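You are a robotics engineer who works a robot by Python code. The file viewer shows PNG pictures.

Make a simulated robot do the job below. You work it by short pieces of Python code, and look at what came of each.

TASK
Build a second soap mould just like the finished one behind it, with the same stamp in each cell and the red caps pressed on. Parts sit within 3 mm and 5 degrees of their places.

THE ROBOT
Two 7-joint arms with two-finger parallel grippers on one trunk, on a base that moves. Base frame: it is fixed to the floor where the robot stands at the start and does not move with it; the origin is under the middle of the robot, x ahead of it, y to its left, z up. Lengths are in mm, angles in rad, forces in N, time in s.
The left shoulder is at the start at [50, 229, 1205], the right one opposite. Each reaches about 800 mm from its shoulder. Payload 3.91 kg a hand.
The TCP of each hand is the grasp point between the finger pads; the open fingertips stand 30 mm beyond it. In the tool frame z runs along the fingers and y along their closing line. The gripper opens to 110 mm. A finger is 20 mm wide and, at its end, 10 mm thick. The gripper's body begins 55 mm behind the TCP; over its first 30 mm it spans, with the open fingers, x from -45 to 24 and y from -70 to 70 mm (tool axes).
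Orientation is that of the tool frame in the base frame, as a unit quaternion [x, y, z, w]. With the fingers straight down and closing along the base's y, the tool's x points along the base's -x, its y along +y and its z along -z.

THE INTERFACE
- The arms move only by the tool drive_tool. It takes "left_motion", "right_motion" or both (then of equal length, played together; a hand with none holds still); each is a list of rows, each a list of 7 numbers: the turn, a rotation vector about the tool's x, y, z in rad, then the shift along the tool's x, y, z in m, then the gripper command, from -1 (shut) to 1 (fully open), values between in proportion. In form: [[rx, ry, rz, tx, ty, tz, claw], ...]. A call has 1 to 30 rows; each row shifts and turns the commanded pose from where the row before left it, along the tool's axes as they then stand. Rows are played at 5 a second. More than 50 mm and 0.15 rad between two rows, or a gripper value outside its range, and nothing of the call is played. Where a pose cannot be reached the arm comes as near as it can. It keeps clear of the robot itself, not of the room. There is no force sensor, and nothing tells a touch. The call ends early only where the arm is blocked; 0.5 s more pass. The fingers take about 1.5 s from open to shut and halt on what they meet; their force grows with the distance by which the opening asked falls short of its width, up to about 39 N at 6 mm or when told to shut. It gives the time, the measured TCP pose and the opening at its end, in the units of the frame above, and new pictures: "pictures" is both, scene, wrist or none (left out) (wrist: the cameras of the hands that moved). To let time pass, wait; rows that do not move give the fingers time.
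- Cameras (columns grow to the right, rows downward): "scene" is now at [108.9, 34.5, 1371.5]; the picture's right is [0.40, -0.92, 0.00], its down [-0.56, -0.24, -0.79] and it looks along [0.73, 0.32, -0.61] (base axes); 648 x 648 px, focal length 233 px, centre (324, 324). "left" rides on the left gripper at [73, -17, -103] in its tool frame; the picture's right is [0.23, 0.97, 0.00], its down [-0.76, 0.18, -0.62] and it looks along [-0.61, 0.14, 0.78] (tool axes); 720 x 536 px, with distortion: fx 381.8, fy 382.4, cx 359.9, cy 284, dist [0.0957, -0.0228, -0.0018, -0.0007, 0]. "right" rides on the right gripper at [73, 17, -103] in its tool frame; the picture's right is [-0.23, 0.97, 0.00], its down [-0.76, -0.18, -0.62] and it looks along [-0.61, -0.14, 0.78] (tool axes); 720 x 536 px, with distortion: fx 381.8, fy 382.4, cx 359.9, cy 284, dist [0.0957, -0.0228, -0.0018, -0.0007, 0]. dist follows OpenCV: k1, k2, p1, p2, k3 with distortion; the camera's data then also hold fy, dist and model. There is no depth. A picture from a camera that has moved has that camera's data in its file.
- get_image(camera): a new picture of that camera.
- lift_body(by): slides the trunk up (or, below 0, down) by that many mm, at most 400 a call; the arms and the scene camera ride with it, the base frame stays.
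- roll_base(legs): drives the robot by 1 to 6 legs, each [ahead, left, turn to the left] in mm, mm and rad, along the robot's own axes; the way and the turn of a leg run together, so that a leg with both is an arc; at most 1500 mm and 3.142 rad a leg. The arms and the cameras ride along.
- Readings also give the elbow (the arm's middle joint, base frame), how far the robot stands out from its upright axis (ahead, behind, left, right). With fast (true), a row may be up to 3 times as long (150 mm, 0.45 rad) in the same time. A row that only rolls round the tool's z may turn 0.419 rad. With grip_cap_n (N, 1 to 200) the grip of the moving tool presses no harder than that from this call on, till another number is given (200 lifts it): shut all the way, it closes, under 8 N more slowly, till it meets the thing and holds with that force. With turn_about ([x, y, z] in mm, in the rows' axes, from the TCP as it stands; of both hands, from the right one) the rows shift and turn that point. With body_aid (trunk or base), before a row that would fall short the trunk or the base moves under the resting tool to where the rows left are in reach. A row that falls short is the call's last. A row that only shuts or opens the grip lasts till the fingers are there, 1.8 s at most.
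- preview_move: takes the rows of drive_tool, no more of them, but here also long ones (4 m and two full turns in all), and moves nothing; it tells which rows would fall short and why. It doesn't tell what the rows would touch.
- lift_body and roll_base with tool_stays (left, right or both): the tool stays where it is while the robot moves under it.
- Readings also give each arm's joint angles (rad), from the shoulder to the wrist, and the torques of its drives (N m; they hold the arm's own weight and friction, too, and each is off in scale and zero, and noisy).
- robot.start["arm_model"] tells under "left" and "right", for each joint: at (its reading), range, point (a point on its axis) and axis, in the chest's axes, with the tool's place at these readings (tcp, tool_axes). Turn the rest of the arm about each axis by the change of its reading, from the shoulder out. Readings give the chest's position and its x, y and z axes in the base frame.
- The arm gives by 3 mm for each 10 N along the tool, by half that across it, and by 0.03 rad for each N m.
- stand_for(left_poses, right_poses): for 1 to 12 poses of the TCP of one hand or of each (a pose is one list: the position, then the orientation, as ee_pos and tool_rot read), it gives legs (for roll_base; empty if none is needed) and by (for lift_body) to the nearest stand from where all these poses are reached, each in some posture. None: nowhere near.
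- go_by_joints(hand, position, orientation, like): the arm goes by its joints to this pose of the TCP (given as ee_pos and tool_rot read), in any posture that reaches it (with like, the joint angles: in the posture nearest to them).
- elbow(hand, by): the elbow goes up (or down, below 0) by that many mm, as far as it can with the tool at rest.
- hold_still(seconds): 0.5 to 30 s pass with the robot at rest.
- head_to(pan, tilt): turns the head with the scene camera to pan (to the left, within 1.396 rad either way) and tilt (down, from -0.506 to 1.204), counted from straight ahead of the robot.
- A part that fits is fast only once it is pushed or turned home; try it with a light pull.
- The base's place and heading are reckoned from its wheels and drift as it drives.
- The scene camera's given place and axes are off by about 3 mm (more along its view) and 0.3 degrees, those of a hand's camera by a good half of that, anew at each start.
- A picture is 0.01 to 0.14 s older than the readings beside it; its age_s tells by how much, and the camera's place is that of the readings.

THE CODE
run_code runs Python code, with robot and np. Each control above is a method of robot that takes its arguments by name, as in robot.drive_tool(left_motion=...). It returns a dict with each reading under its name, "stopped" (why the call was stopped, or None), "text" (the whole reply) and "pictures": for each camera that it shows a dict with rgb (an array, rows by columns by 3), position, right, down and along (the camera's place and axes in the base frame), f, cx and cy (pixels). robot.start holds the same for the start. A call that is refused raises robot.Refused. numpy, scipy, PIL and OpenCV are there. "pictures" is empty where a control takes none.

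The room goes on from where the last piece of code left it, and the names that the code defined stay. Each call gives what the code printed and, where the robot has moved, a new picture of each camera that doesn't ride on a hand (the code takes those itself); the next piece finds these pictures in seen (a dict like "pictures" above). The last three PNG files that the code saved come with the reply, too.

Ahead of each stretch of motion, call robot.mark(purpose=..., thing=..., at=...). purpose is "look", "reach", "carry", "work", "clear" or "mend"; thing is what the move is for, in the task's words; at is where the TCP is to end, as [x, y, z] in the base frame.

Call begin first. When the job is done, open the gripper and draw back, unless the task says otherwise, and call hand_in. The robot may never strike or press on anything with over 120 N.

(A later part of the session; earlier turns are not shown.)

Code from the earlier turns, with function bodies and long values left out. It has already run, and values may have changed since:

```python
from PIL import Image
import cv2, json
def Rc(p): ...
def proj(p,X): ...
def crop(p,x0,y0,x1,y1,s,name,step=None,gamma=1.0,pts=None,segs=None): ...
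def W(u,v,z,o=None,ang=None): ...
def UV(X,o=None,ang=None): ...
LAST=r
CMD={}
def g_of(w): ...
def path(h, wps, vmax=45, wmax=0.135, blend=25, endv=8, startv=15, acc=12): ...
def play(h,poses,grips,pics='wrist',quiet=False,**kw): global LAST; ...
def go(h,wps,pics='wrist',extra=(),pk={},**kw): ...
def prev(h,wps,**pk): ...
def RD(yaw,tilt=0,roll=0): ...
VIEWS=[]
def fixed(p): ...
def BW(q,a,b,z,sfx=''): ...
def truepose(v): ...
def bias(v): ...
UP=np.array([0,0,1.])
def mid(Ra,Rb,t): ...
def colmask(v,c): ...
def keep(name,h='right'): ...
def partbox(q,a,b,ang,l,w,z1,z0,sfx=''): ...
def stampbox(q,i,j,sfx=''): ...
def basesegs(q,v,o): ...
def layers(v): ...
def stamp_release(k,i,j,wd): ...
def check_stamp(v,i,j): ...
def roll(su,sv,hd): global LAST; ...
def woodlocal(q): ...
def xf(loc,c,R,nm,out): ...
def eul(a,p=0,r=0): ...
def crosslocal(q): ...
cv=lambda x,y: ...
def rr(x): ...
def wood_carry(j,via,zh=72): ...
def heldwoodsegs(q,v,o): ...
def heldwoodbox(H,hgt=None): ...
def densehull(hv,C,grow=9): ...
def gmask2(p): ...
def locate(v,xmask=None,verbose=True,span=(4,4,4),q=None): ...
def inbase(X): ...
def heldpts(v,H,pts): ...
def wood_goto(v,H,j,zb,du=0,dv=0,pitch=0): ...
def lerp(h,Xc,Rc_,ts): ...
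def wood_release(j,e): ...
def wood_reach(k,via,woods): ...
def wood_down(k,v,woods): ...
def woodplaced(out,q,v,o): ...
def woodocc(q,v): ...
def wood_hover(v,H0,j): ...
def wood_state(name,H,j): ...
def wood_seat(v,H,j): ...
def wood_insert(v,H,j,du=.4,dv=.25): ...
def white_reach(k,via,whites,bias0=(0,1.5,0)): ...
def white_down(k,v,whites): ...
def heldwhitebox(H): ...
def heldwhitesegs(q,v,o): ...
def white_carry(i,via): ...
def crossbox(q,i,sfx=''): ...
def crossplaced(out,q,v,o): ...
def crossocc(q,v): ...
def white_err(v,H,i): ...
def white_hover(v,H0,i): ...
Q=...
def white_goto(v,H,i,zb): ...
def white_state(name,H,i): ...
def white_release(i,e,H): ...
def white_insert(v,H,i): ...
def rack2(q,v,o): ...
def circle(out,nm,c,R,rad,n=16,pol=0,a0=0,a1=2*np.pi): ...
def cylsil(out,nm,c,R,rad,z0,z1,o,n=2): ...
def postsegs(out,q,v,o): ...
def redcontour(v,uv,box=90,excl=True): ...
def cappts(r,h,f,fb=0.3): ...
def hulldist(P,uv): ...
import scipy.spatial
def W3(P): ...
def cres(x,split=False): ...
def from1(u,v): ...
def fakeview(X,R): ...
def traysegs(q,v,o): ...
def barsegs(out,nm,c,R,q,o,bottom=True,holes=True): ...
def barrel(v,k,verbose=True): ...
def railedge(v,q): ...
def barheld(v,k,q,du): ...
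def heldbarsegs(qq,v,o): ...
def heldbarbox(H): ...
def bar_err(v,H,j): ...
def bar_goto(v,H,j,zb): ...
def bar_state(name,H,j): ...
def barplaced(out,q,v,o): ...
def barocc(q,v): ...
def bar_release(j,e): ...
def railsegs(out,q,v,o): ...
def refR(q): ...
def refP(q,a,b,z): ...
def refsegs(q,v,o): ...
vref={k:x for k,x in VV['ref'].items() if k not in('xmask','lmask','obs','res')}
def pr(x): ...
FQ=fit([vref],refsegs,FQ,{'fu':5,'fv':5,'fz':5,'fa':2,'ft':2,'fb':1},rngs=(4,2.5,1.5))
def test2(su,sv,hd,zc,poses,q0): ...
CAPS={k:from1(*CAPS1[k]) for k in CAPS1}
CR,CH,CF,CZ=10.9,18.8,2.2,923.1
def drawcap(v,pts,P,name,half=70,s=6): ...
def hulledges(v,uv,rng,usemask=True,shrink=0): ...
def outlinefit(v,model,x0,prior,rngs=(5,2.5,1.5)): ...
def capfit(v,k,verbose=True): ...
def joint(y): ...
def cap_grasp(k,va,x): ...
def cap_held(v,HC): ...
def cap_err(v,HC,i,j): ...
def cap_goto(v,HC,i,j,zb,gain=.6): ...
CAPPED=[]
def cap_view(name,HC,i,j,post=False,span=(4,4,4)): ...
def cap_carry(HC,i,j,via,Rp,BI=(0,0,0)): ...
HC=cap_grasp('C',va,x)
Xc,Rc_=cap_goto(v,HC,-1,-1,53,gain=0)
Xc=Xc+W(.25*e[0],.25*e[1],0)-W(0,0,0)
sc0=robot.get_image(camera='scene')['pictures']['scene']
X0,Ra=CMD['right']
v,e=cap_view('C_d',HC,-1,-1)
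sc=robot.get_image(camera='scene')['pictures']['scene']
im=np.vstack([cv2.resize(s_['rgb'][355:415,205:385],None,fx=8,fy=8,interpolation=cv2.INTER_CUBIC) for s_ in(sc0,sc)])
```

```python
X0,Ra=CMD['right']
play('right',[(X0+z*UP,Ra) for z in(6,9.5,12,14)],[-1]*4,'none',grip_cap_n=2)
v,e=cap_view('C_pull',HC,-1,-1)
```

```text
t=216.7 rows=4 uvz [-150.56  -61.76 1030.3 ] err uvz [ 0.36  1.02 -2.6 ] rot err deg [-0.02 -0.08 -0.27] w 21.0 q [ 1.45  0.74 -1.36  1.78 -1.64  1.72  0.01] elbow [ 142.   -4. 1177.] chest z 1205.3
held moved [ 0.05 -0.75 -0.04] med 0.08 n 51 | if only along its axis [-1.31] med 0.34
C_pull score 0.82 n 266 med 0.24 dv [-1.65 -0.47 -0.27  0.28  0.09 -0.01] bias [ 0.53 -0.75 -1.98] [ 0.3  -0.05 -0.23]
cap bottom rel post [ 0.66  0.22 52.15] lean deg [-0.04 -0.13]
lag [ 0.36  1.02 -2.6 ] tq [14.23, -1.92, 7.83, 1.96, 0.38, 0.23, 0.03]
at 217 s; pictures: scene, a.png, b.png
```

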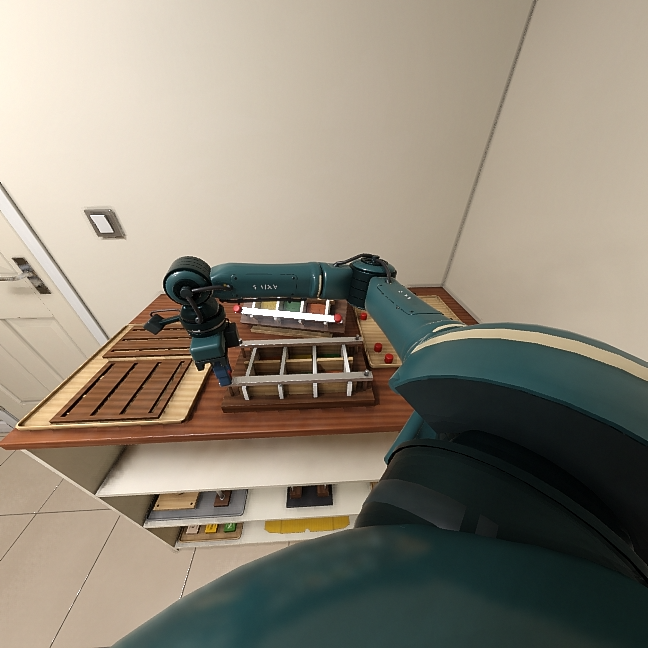

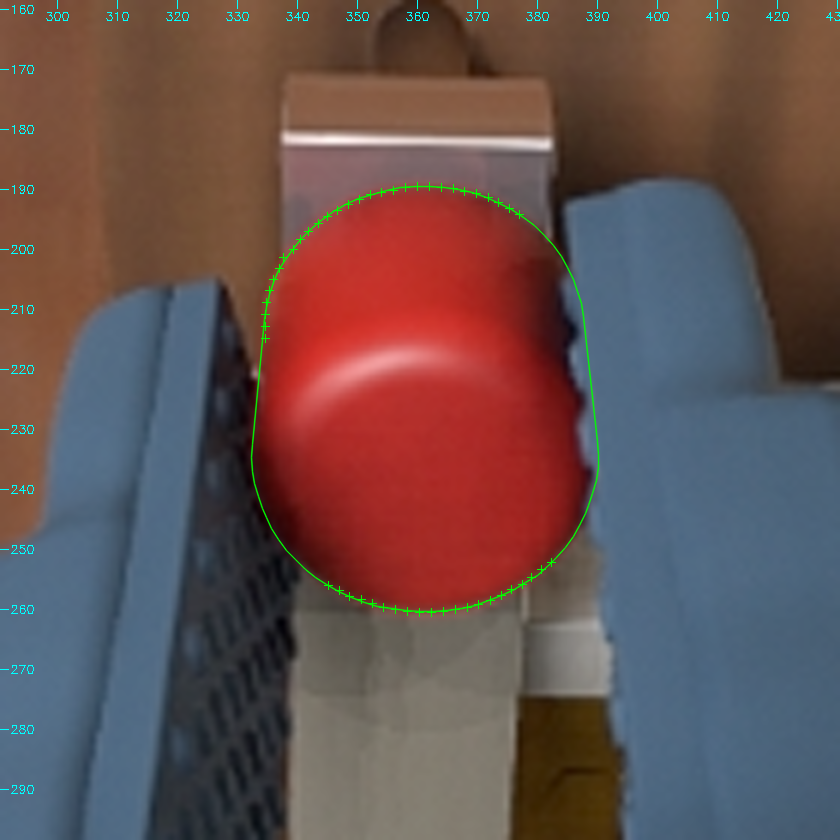

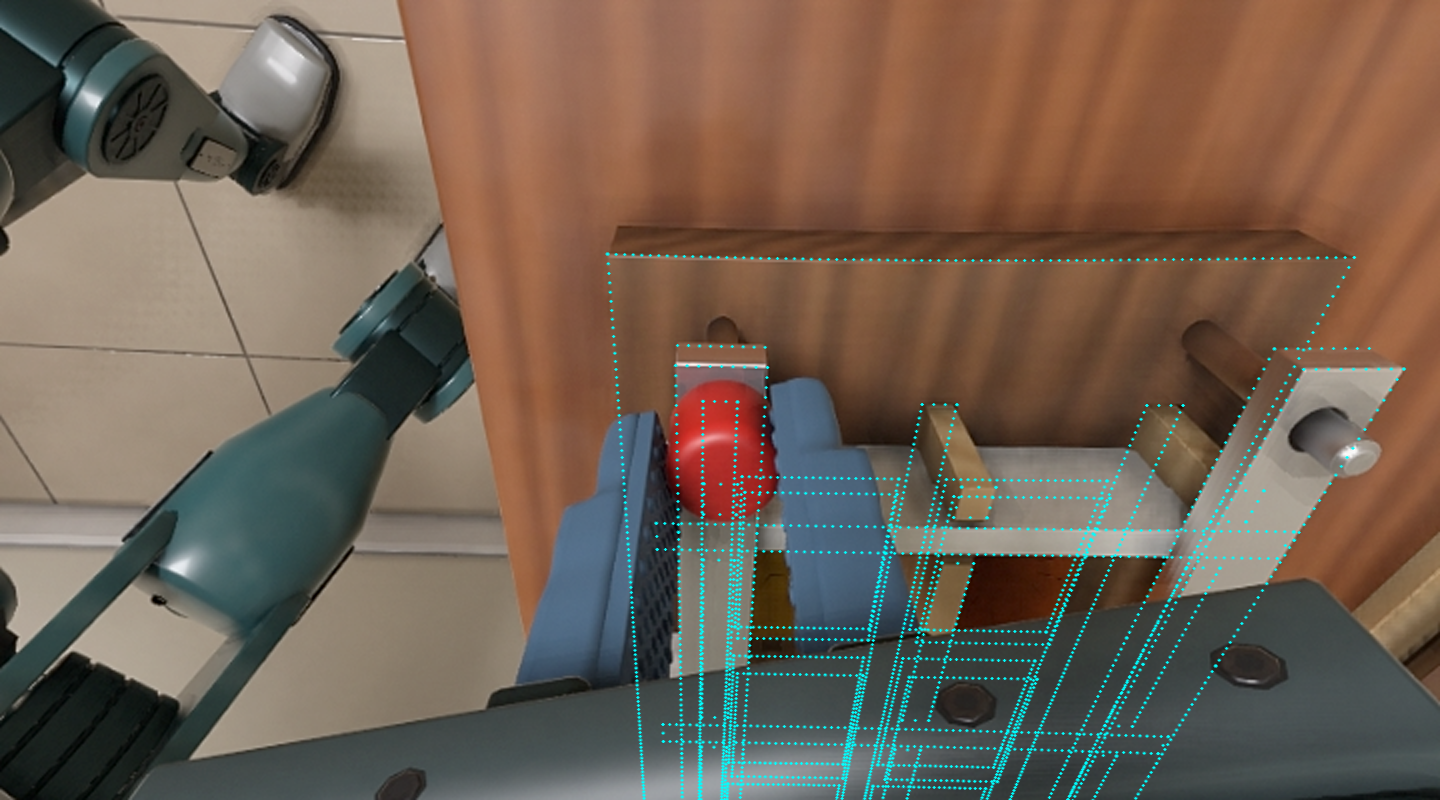

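```python
X0,Ra=CMD['right'];CAPPED.append((-1,-1))
robot.mark(purpose='clear',thing='red cap',at=(X0+40*UP).tolist())
play('right',[(X0-1.5*UP,Ra)]*2,[g_of(34)]*2,'none',quiet=True,grip_cap_n=200)
vr=keep('C_rel');crop(vr,260,130,460,310,5,'b.png',gamma=.8);print(LAST['right_width'])
X0,Ra=CMD['right'];Rg=RD(-90,-30);Xg=W(CAPS['D'][0]+9.5,CAPS['D'][1],960)
wp=[(X0+42*UP,Ra,None),(W(60,15,1072),mid(Ra,Rg,.35),None),(W(222,120,1058),mid(Ra,Rg,.85),None),(Xg+62*UP+W(6,-12,0)-W(0,0,0),Rg,None),(Xg+28*UP,Rg,None,22)]
prev('right',wp+[(Xg,Rg,None)],blend=35)
def handpts(X,R):
    P=[[x,y,z] for x in(-45,24) for y in(-70,70) for z in(-55,-85)]+[[x,y,z] for x,z in((103,-105),(85,-92),(85,-135),(103,-120),(62,-105)) for y in(0,34)]+[[x,y,33] for x in(-10,10) for y in(-28,28)]+[[50*np.cos(a),50*np.sin(a),z] for a in np.arange(8)*np.pi/4 for z in(-100,-190)]
    return np.array([UV(X+R.apply(p)) for p in P])
RP=np.array([np.r_[from1(*refP(FQ,a,b,z)[:2]),refP(FQ,a,b,z)[2]] for a in np.linspace(-165,165,34) for b in np.linspace(-88,88,19) for z in(-24,0,40)]+[np.r_[from1(*refP(FQ,a,b,z)[:2]),refP(FQ,a,b,z)[2]] for a in np.linspace(-160,160,33) for b in(-71,-49,49,71) for z in(50,70)])
def refclear(wp,**pk):
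    ps,_=path('right',wp,**pk);return np.array([scipy.spatial.distance.cdist(handpts(*p),RP).min() for p in ps]).round(0)
print(refclear(wp+[(Xg,Rg,None)],blend=35))
```

```text
34.0
18 every row is in reach
[171. 178. 161. 144. 124. 101.  77.  49.  33.  40.  64.  69.  58.  51.  54.  48.  39.  34.]
at 218 s; pictures: scene, b.png
```

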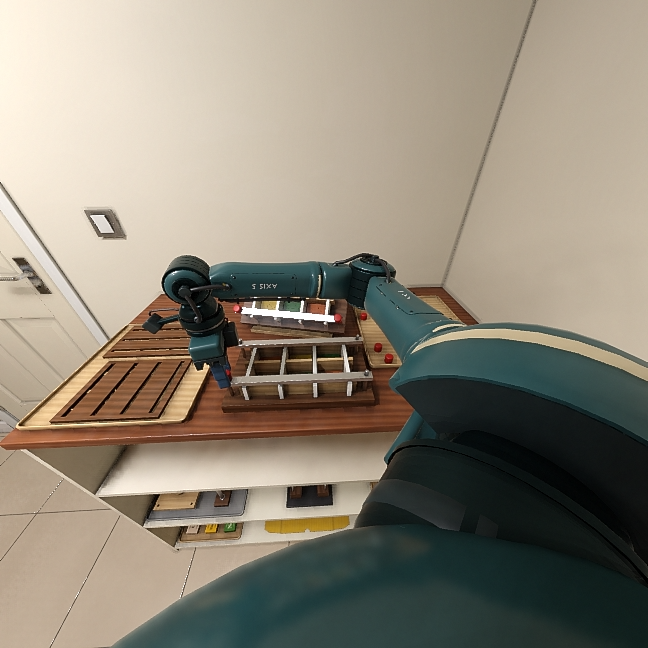

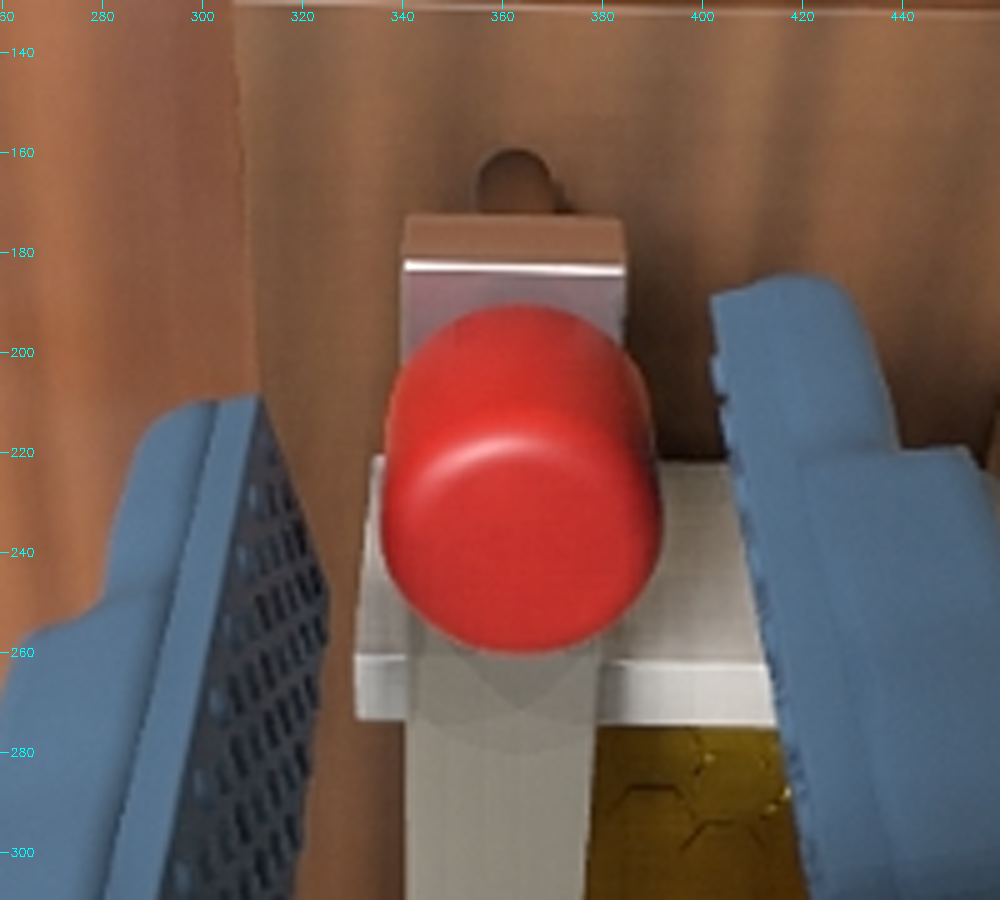

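```python
robot.mark(purpose='reach',thing='red cap',at=Xg.tolist())
go('right',wp,pics='none',pk=dict(blend=35,endv=8,startv=10))
v=keep('D_pre');v['dv']=np.zeros(6);x,P=capfit(v,'D');drawcap(v,W3(cappts(CR,CH,CF)+x),P,'a.png');crop(v,0,0,720,400,2,'b.png',step=100)
```

```text
t=221.4 rows=17 uvz [211.44 249.6  986.8 ] err uvz [-0.31 -0.35 -1.2 ] rot err deg [ 0.27 -0.12  0.18] w 34.0 q [ 1.29  1.41 -1.45  0.8  -0.96  1.36 -1.49] elbow [ 344.  -46. 1191.] chest z 1207.2
D 77 [199.54 250.32 923.11] med 0.13 free z [199.54 250.36 923.57] 0.10 was [202.25 249.95] TCP-cap [12.14 -1.36 63.29]
at 221 s; pictures: scene, a.png, b.png
```

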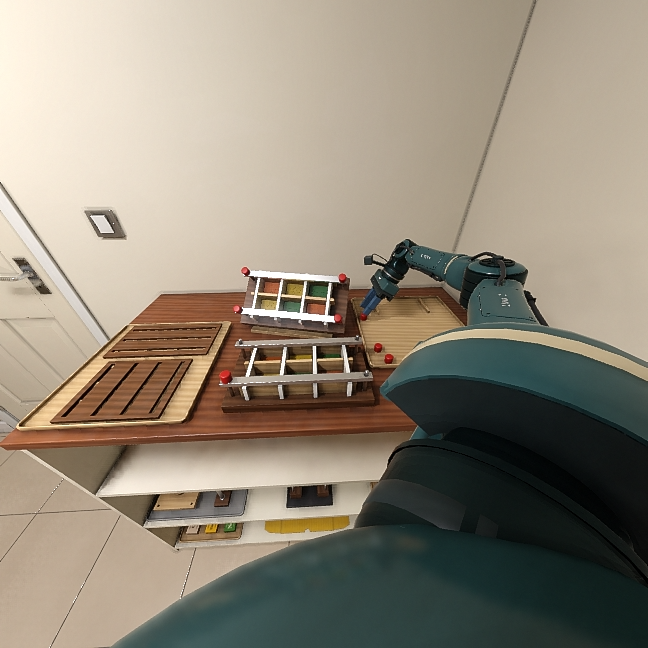

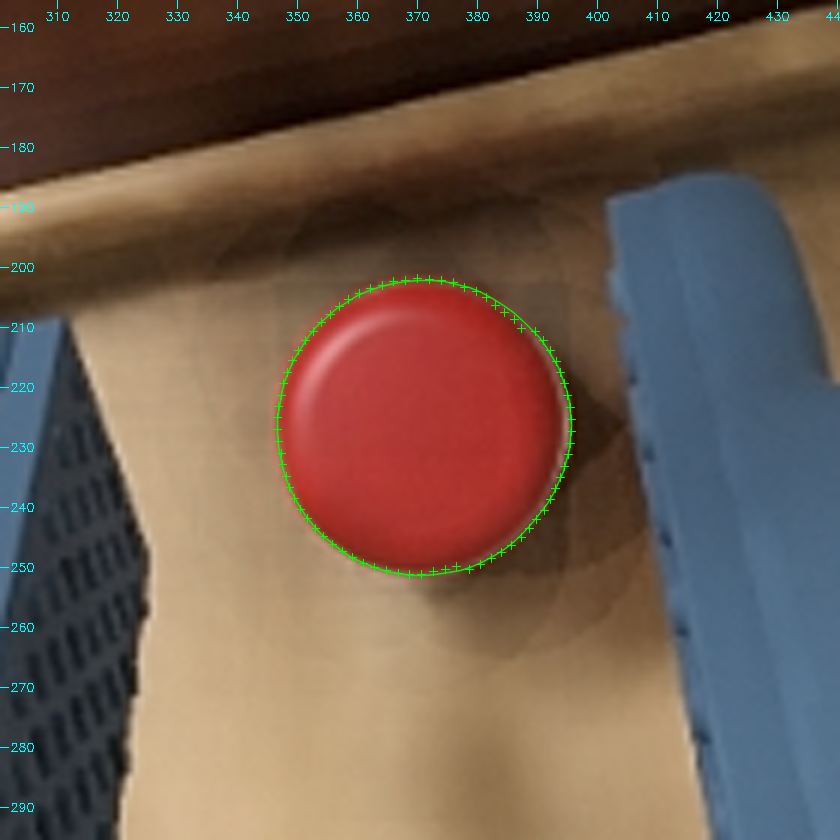

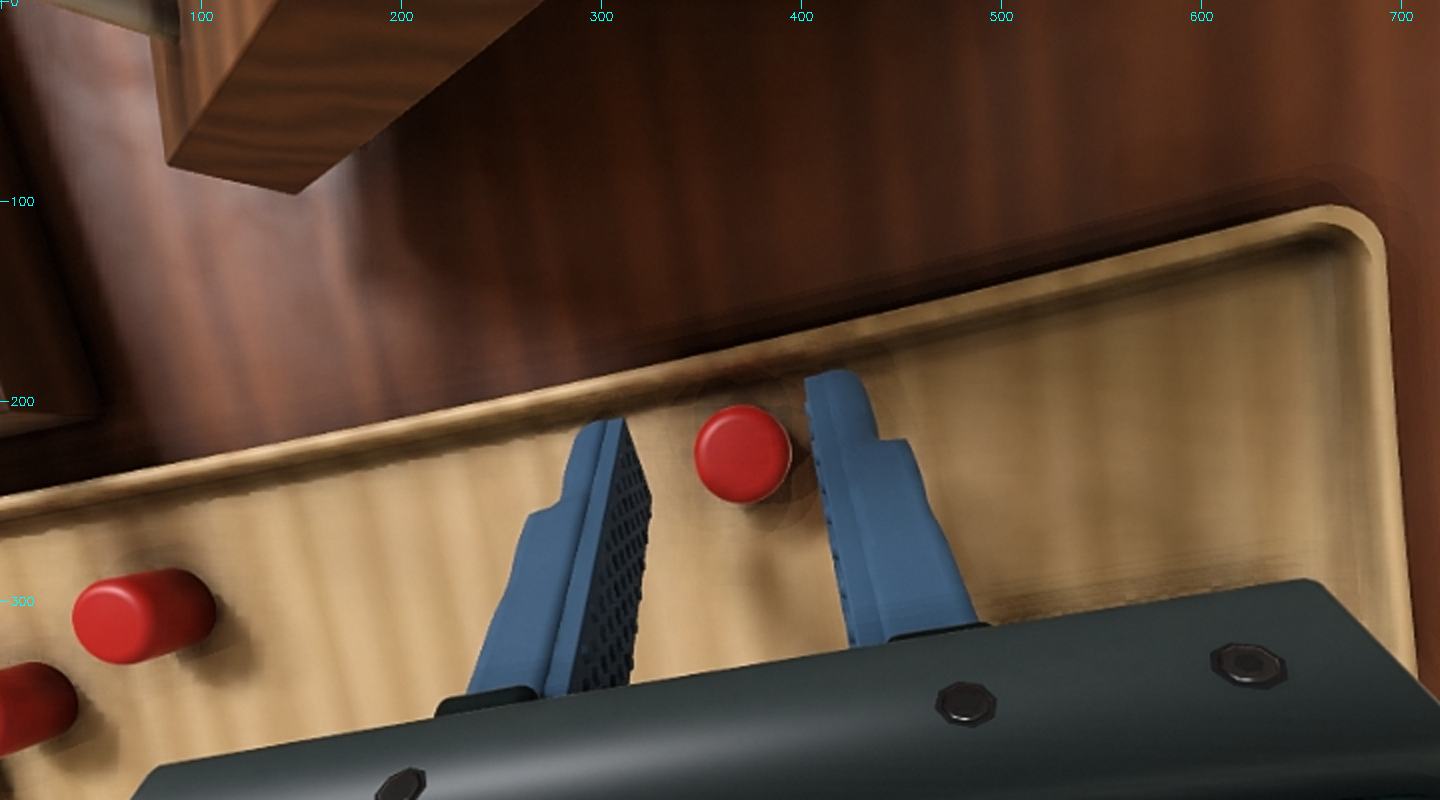

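```python
CAPS['D']=x[:2];dX,dR=bias(v);Xg=W(CAPS['D'][0]+9.8,CAPS['D'][1],960.2)-dX*[1,1,.6]
go('right',[(Xg+14*UP,Rg,None,14),(Xg,Rg,None,10)],pics='none',pk=dict(blend=5,endv=5,startv=8))
va=keep('D_at');va['dv']=np.zeros(6);x,P=capfit(va,'D');rel=UV(truepose(va)[0])-x
assert abs(rel[0]-9.8)<2.5 and abs(rel[1])<2.5
HC=cap_grasp('D',va,x)
X0,Ra=CMD['right'];Rp=RD(-90,-30);Xp=BW(Q,-147.2,60,50)-(Rp*RD(0).inv()).apply(W(*HC['c'])-W(0,0,0))
wp=[(X0+62*UP+W(6,-10,0)-W(0,0,0),Ra,None),(W(222,125,1062),Rp,None),(W(165,45,1070),Rp,None),(W(20,42,1072),Rp,None),(Xp+42*UP+W(18,-2,0)-W(0,0,0),Rp,None),(Xp+20*UP,Rp,None,16)]
prev('right',wp,blend=35);print(refclear(wp,blend=35),UV(Xp))
```

```text
t=222.3 rows=3 uvz [210.66 251.04 959.2 ] err uvz [ 1.25 -0.27 -1.96] rot err deg [ 0.18 -0.    0.05] w 34.0 q [ 1.22  1.38 -1.46  0.75 -0.91  1.31 -1.54] elbow [ 332.  -43. 1184.] chest z 1207.2
D 91 [200.51 250.65 923.13] med 0.16 free z [200.49 250.75 923.84] 0.14 was [199.54 250.32] TCP-cap [ 9.72  0.73 36.9 ]
t=223.1 rows=1 uvz [210.64 250.94 959.3 ] err uvz [ 1.23 -0.36 -1.86] rot err deg [0.28 0.02 0.31] w 20.9 q [ 1.22  1.38 -1.46  0.75 -0.91  1.31 -1.54] elbow [ 337.  -43. 1182.] chest z 1207.2
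held [  0.19   9.98 -36.85] before closing [  0.73  10.12 -36.79] n 47 med 0.26
17 every row is in reach
[42. 52. 49. 60. 67. 66. 56. 52. 49. 58. 66. 71. 76. 79. 77. 70. 62.] [-140.64   56.67 1029.3 ]
at 223 s; pictures: scene, a.png
```

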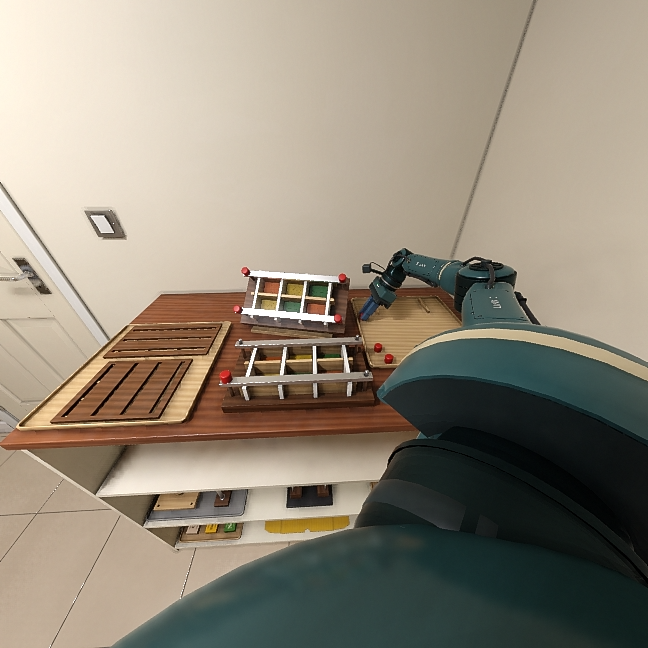

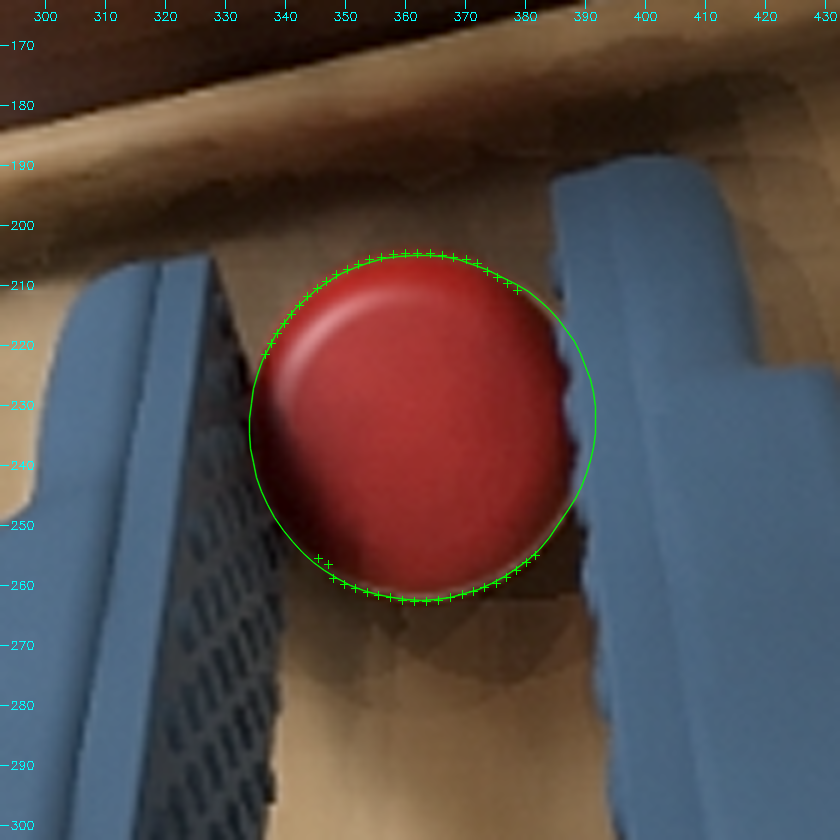

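```python
robot.mark(purpose='carry',thing='red cap',at=Xp.tolist())
go('right',wp,pics='none',pk=dict(blend=35,endv=5,startv=8))
v,e=cap_view('D_hov',HC,-1,1)
```

```text
t=226.9 rows=17 uvz [-141.03   55.3  1049.7 ] err uvz [-0.39 -1.37  0.4 ] rot err deg [0.2  0.09 0.33] w 20.9 q [ 1.35  1.07 -1.27  1.71 -1.58  1.17 -0.17] elbow [ 247.   -7. 1180.] chest z 1210.0
held moved [-0.03  0.   -0.17] med 0.20 n 48 | if only along its axis [-0.89] med 0.15
D_hov score 0.74 n 148 med 0.27 dv [ 0.34 -2.29  0.01  0.14 -0.   -0.07] bias [ 2.3  -1.43  1.  ] [0.32 0.03 0.18]
cap bottom rel post [ 2.08 -1.46 71.05] lean deg [0.17 0.02]
lag [-0.39 -1.37  0.4 ] tq [10.51, -0.27, 6.91, 1.88, 0.16, -0.29, 0.04]
at 227 s; pictures: scene, a.png, b.png
```

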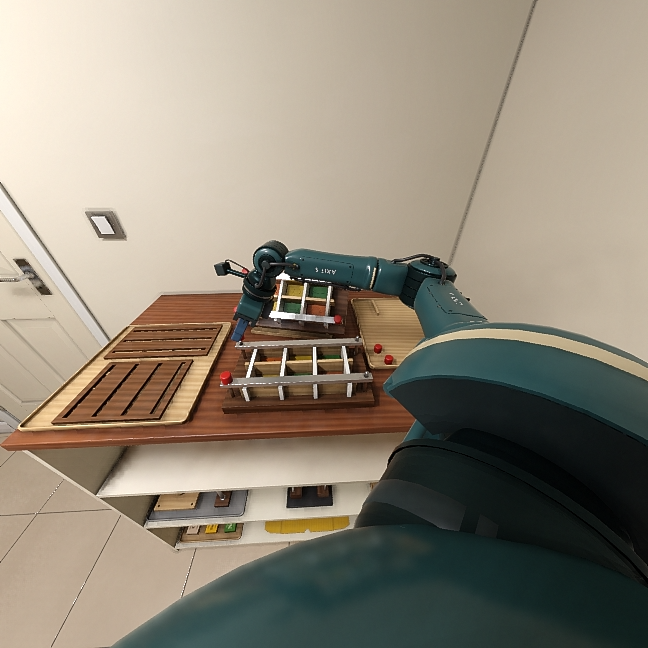

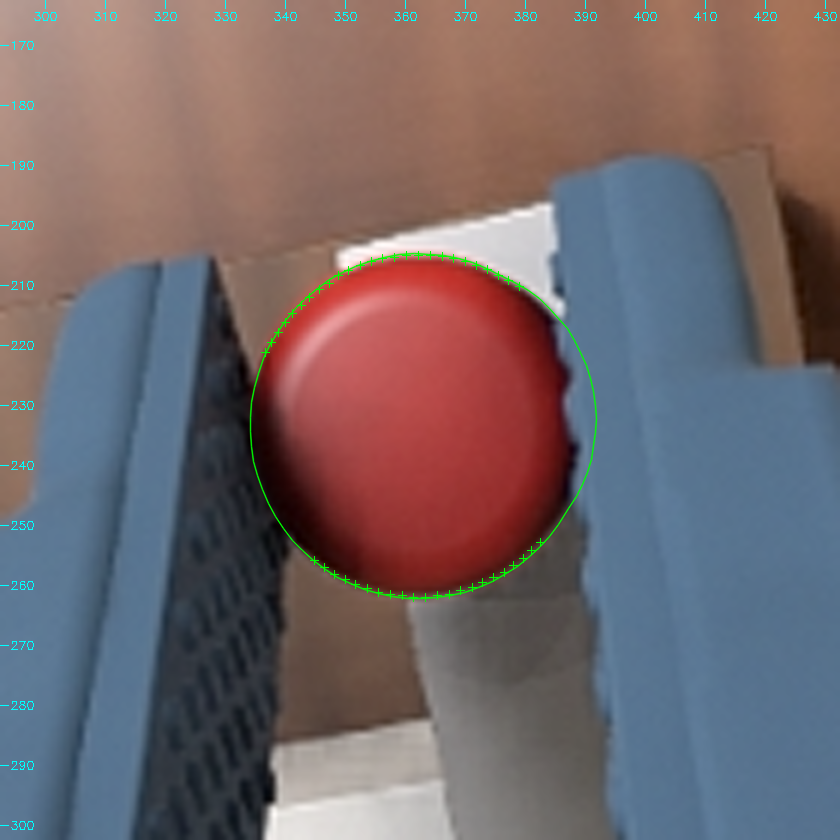

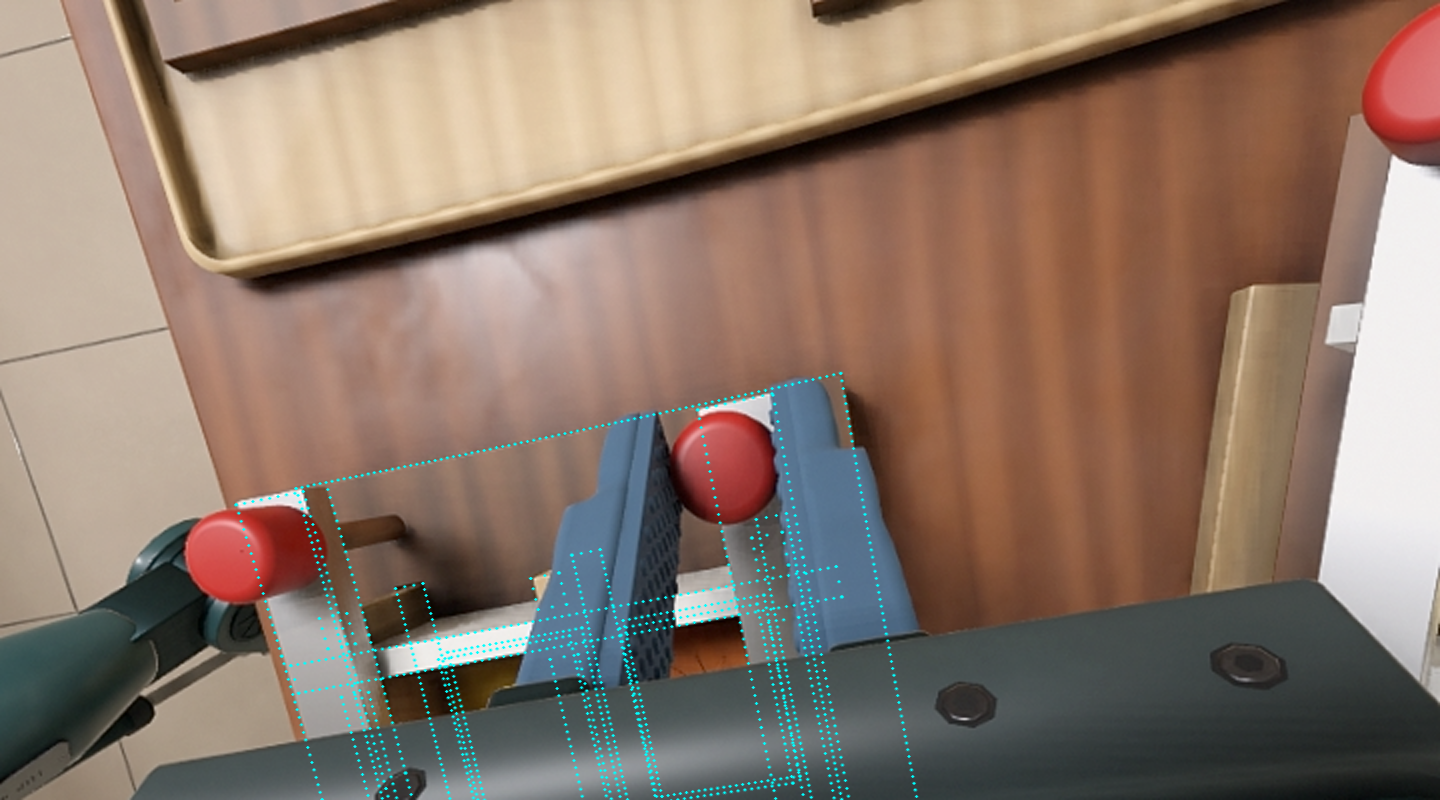

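```python
def cap_onpost(v,i,j):
    c=UV(BW(Q,i*147.2,j*60,0,v.get('base','')));mod=lambda y:W3(cappts(CR,CH,CF)+c+y)
    y,P,m=outlinefit(v,mod,[0,0,50.7],lambda y:y[:2]/.25,rngs=(3,2,1.5));print('cap',(i,j),'offset, bottom',y.round(2),'n',len(P),'med %.2f'%m);return y,P,mod(y)
y,P,pts=cap_onpost(v,-1,-1)
Xc,Rc_=cap_goto(v,HC,-1,1,64.5,gain=0);Xc=Xc+W(.2*e[0],.2*e[1],0)-W(0,0,0)
play('right',[(Xc+3*UP,Rc_),(Xc,Rc_)],[-1]*2,'none',quiet=True)
v,e=cap_view('D_a',HC,-1,1);y,P,pts=cap_onpost(v,-1,-1);drawcap(v,pts,P,'b.png',half=60,s=7)
```

```text
cap (-1, -1) offset, bottom [ 0.3   0.09 50.88] n 80 med 0.16
corr [-2.09  1.45 -6.55] [-0.  0. -0.]
held moved [-0.05  0.03 -0.17] med 0.28 n 48 | if only along its axis [-1.25] med 0.20
D_a score 0.74 n 142 med 0.30 dv [ 1.37 -1.84  0.12  0.16 -0.04 -0.01] bias [2.34 0.   3.33] [ 0.4  -0.07  0.23]
cap bottom rel post [ 0.42  1.2  66.85] lean deg [ 0.23 -0.09]
lag [-0.77 -0.78  2.85] tq [10.62, -0.27, 6.54, 1.35, 0.07, -0.27, 0.01]
cap (-1, -1) offset, bottom [ 0.25  0.12 51.15] n 79 med 0.22
at 228 s; pictures: scene, a.png, b.png
```

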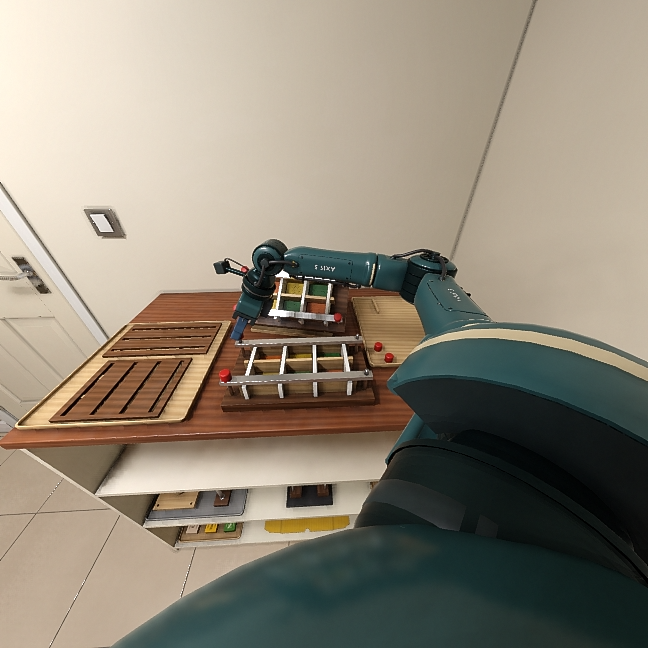

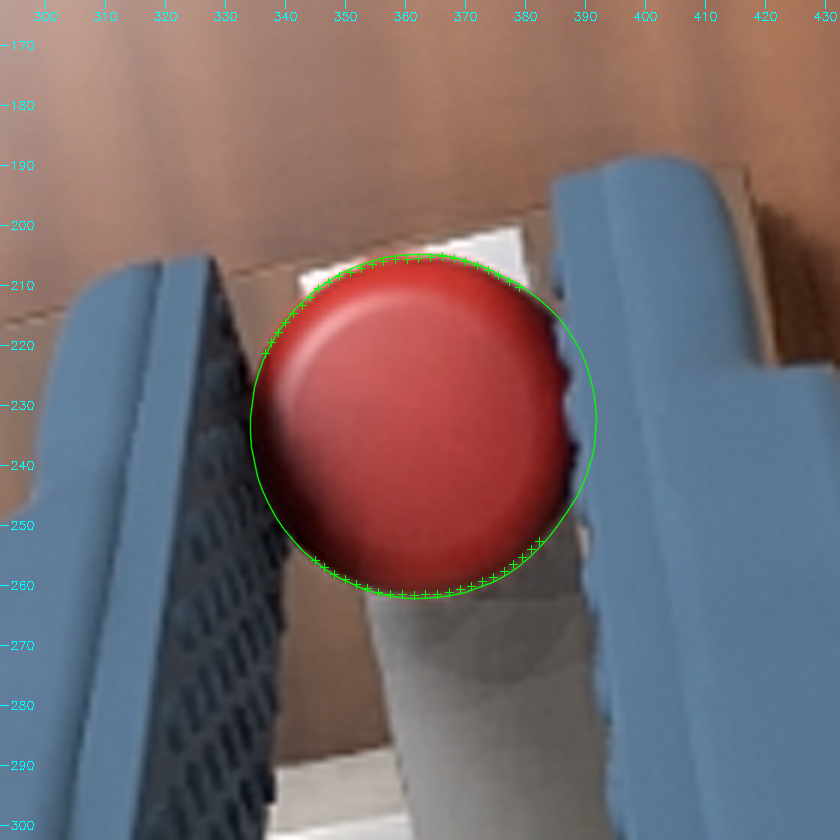

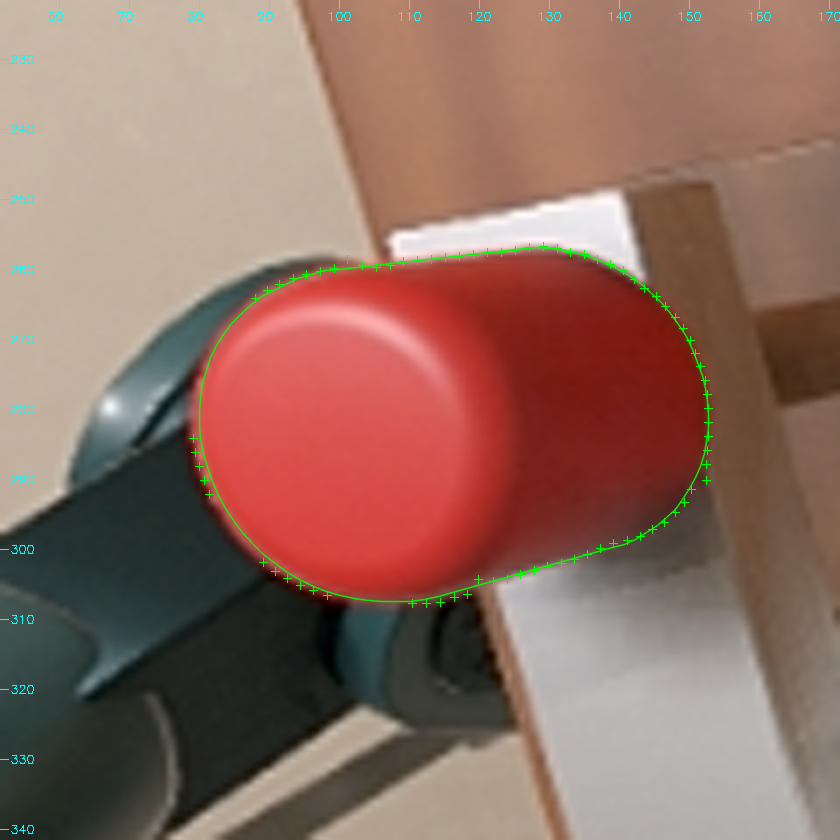

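```python
ims=[]
for (i,j) in((1,-1),(-1,1),(1,1)):
    mod=lambda y:W3((cappts(CR,CH,CF)+[i*147.2,j*60,0]+y)@refR(FQ).T+refP(FQ,0,0,0))
    y,P,m=outlinefit(vref,mod,[0,0,50.7],lambda y:y[:2]/.25,rngs=(3,2,1.5));print((i,j),y.round(2),len(P),m.round(2))
    if (i,j)==(1,-1): drawcap(vref,mod(y),P,'a.png',half=45,s=10)
    if (i,j)==(-1,1): crop(vref,640,125,720,205,10,'c.png',gamma=.8,pts=P)
print([n for n in [x['name'] for x in VIEWS] if 0])
for p in VIEWS:
    f=fixed(p)
    for (i,j) in((1,-1),(-1,-1),(1,1),(-1,1)):
        X1=refP(FQ,i*147.2,j*60,60);sfx=p.get('base','1');sfx='1' if sfx is None else sfx
        if p['name'] in('ref',): continue
        X=W(X1[0]+Q['bu'+sfx]-Q['bu1'],X1[1]+Q['bv'+sfx]-Q['bv1'],X1[2]);c=(X-f['position'])@Rc(f).T
        if c[2]>30 and np.hypot(*c[:2])<1.1*c[2]:
            uv=proj(f,X)
            if 25<uv[0]<695 and 25<uv[1]<380 and colmask(p,'r')[int(uv[1])-12:int(uv[1])+12,int(uv[0])-12:int(uv[0])+12].any(): print(p['name'],(i,j),uv.round(0),np.linalg.norm(c).round(0))
```

```text
(1, -1) [-0.04  0.11 50.95] 80 0.22
(-1, 1) [ 0.02  0.04 50.44] 48 0.09
(1, 1) [-0.07  0.13 50.28] 36 0.2
[]
at 228 s; pictures: a.png, c.png
```

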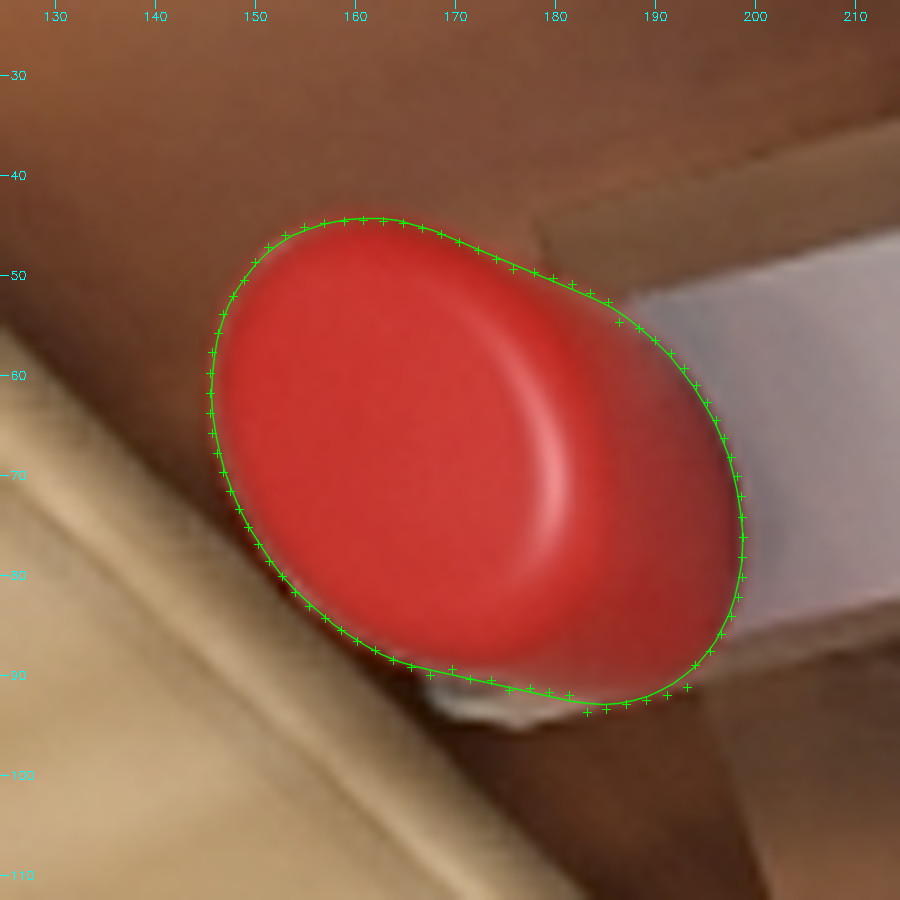

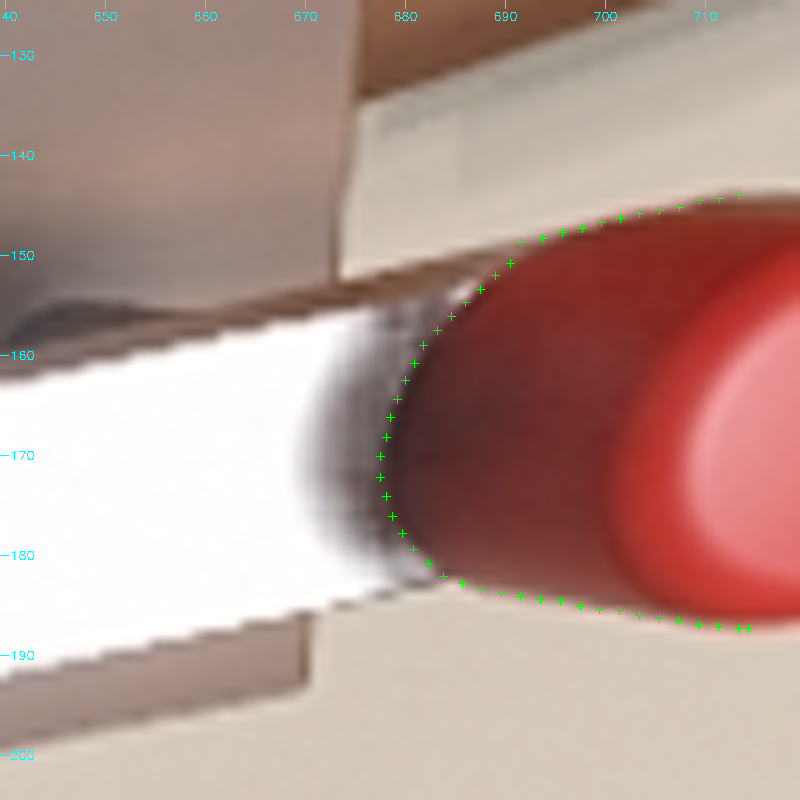

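```python
def cap_on(k,v,e,HC,i,j):
    Xc,Rc_=cap_goto(v,HC,i,j,53.5,gain=0);Xc=Xc+W(.25*e[0],.25*e[1],0)-W(0,0,0)
    robot.mark(purpose='work',thing='red cap',at=(Xc-2.5*UP).tolist())
    play('right',[(Xc+z*UP,Rc_) for z in(10,7,3.5,0)],[-1]*4,'none',quiet=True)
    return cap_view(k+'_b',HC,i,j)
v,e=cap_on('D',v,e,HC,-1,1)
```

```text
corr [ -0.41  -1.2  -13.35] [0. 0. 0.]
held moved [-0.08  0.01  0.05] med 0.12 n 47 | if only along its axis [-0.11] med 0.10
D_b score 0.71 n 164 med 0.31 dv [ 0.2  -2.23  0.61  0.13  0.   -0.12] bias [2.82 0.87 2.29] [0.35 0.1  0.18]
cap bottom rel post [ 0.61  1.06 52.46] lean deg [0.21 0.09]
lag [0.49 0.37 1.5 ] tq [10.33, -0.14, 6.56, 0.97, -0.05, -0.25, 0.01]
at 229 s; pictures: scene, a.png, b.png
```

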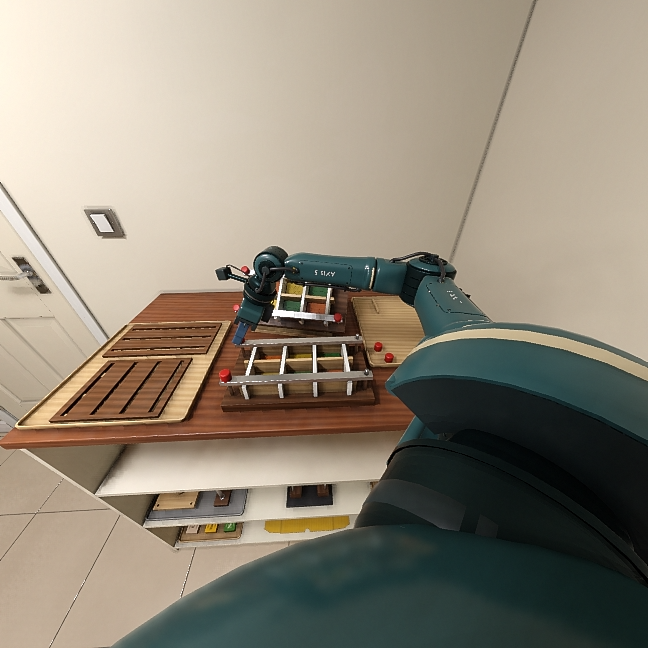

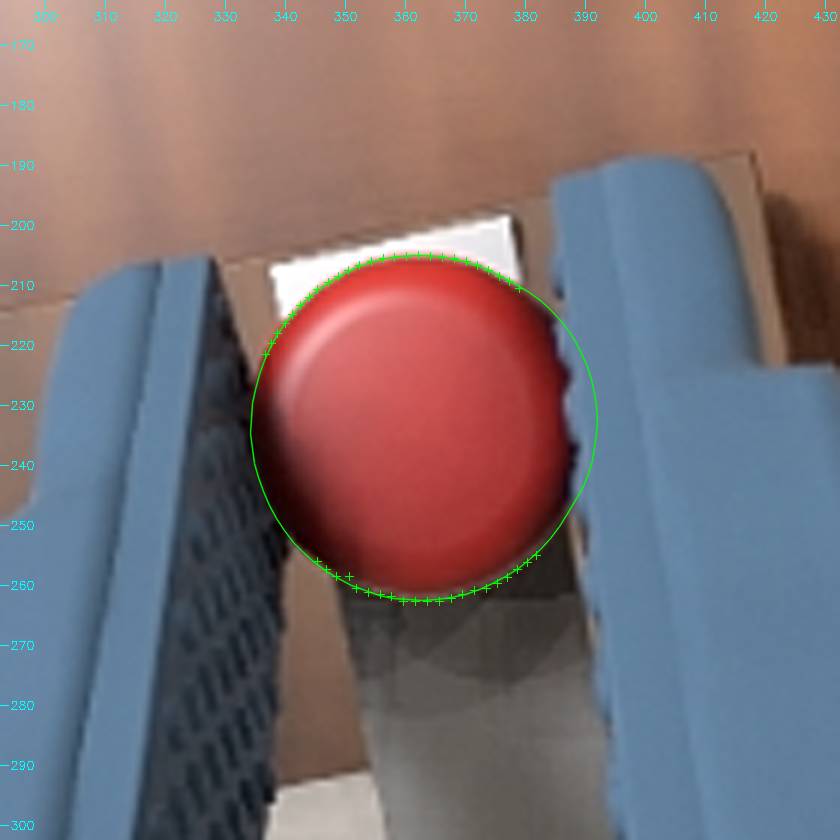

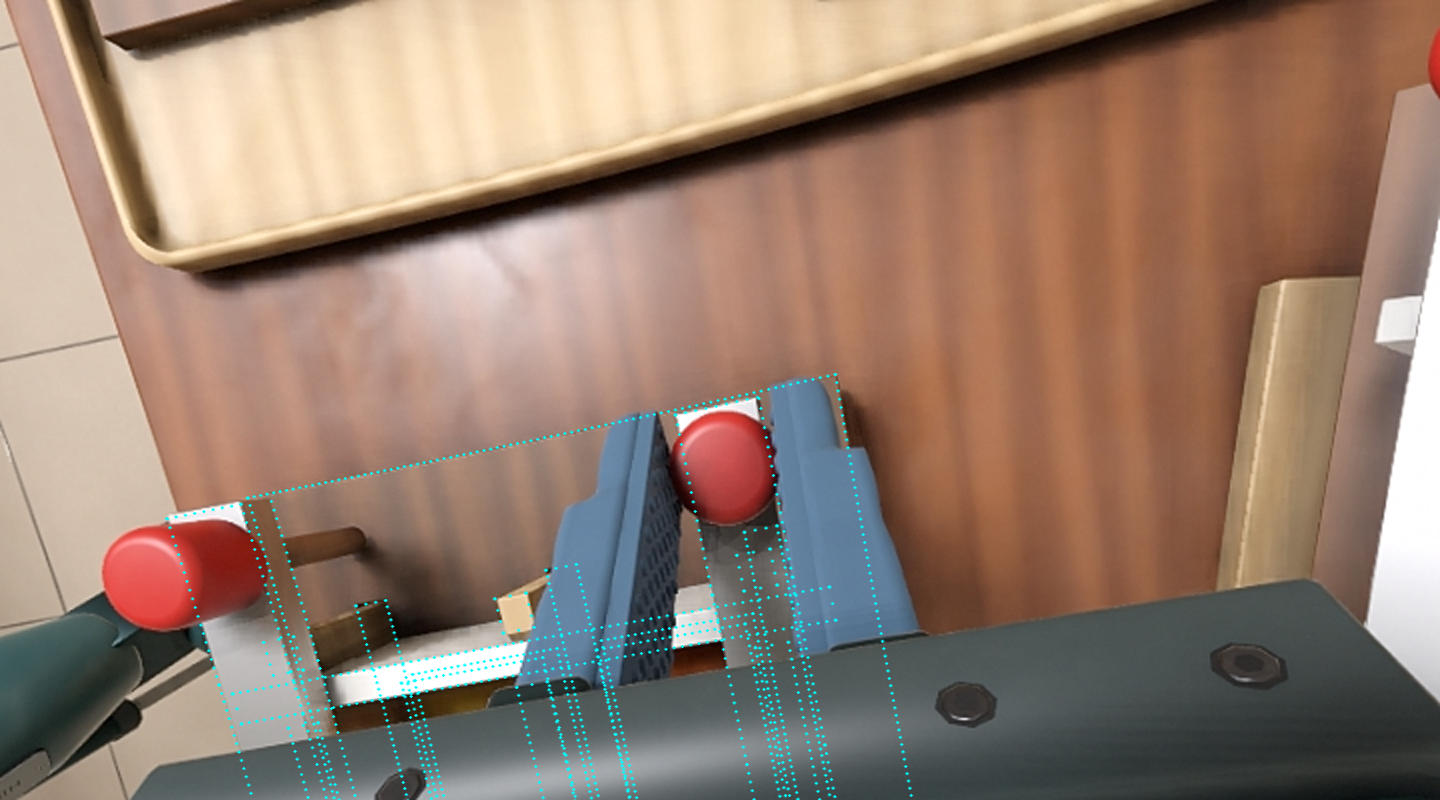

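```python
X0,Ra=CMD['right'];D3=lambda a,b,c:W(a,b,c)-W(0,0,0)
play('right',[(X0+D3(-.3-.18*z,-.5,-z),Ra) for z in(2.5,6.5,10.5)],[-1]*3,'none',quiet=True)
v,e=cap_view('D_c',HC,-1,1)
```

```text
held moved [-0.07  0.01  0.06] med 0.12 n 47 | if only along its axis [-0.04] med 0.13
D_c score 0.69 n 140 med 0.35 dv [-0.05 -2.41  0.07  0.13 -0.01 -0.09] bias [ 4.87  1.19 11.91] [ 0.77 -0.24 -0.01]
cap bottom rel post [ 0.24  1.17 51.64] lean deg [ 0.57 -0.32]
lag [ 2.27  2.06 11.4 ] tq [3.32, -3.39, 1.67, 2.35, 0.08, 0.11, -0.01]
at 230 s; pictures: scene, a.png, b.png
```

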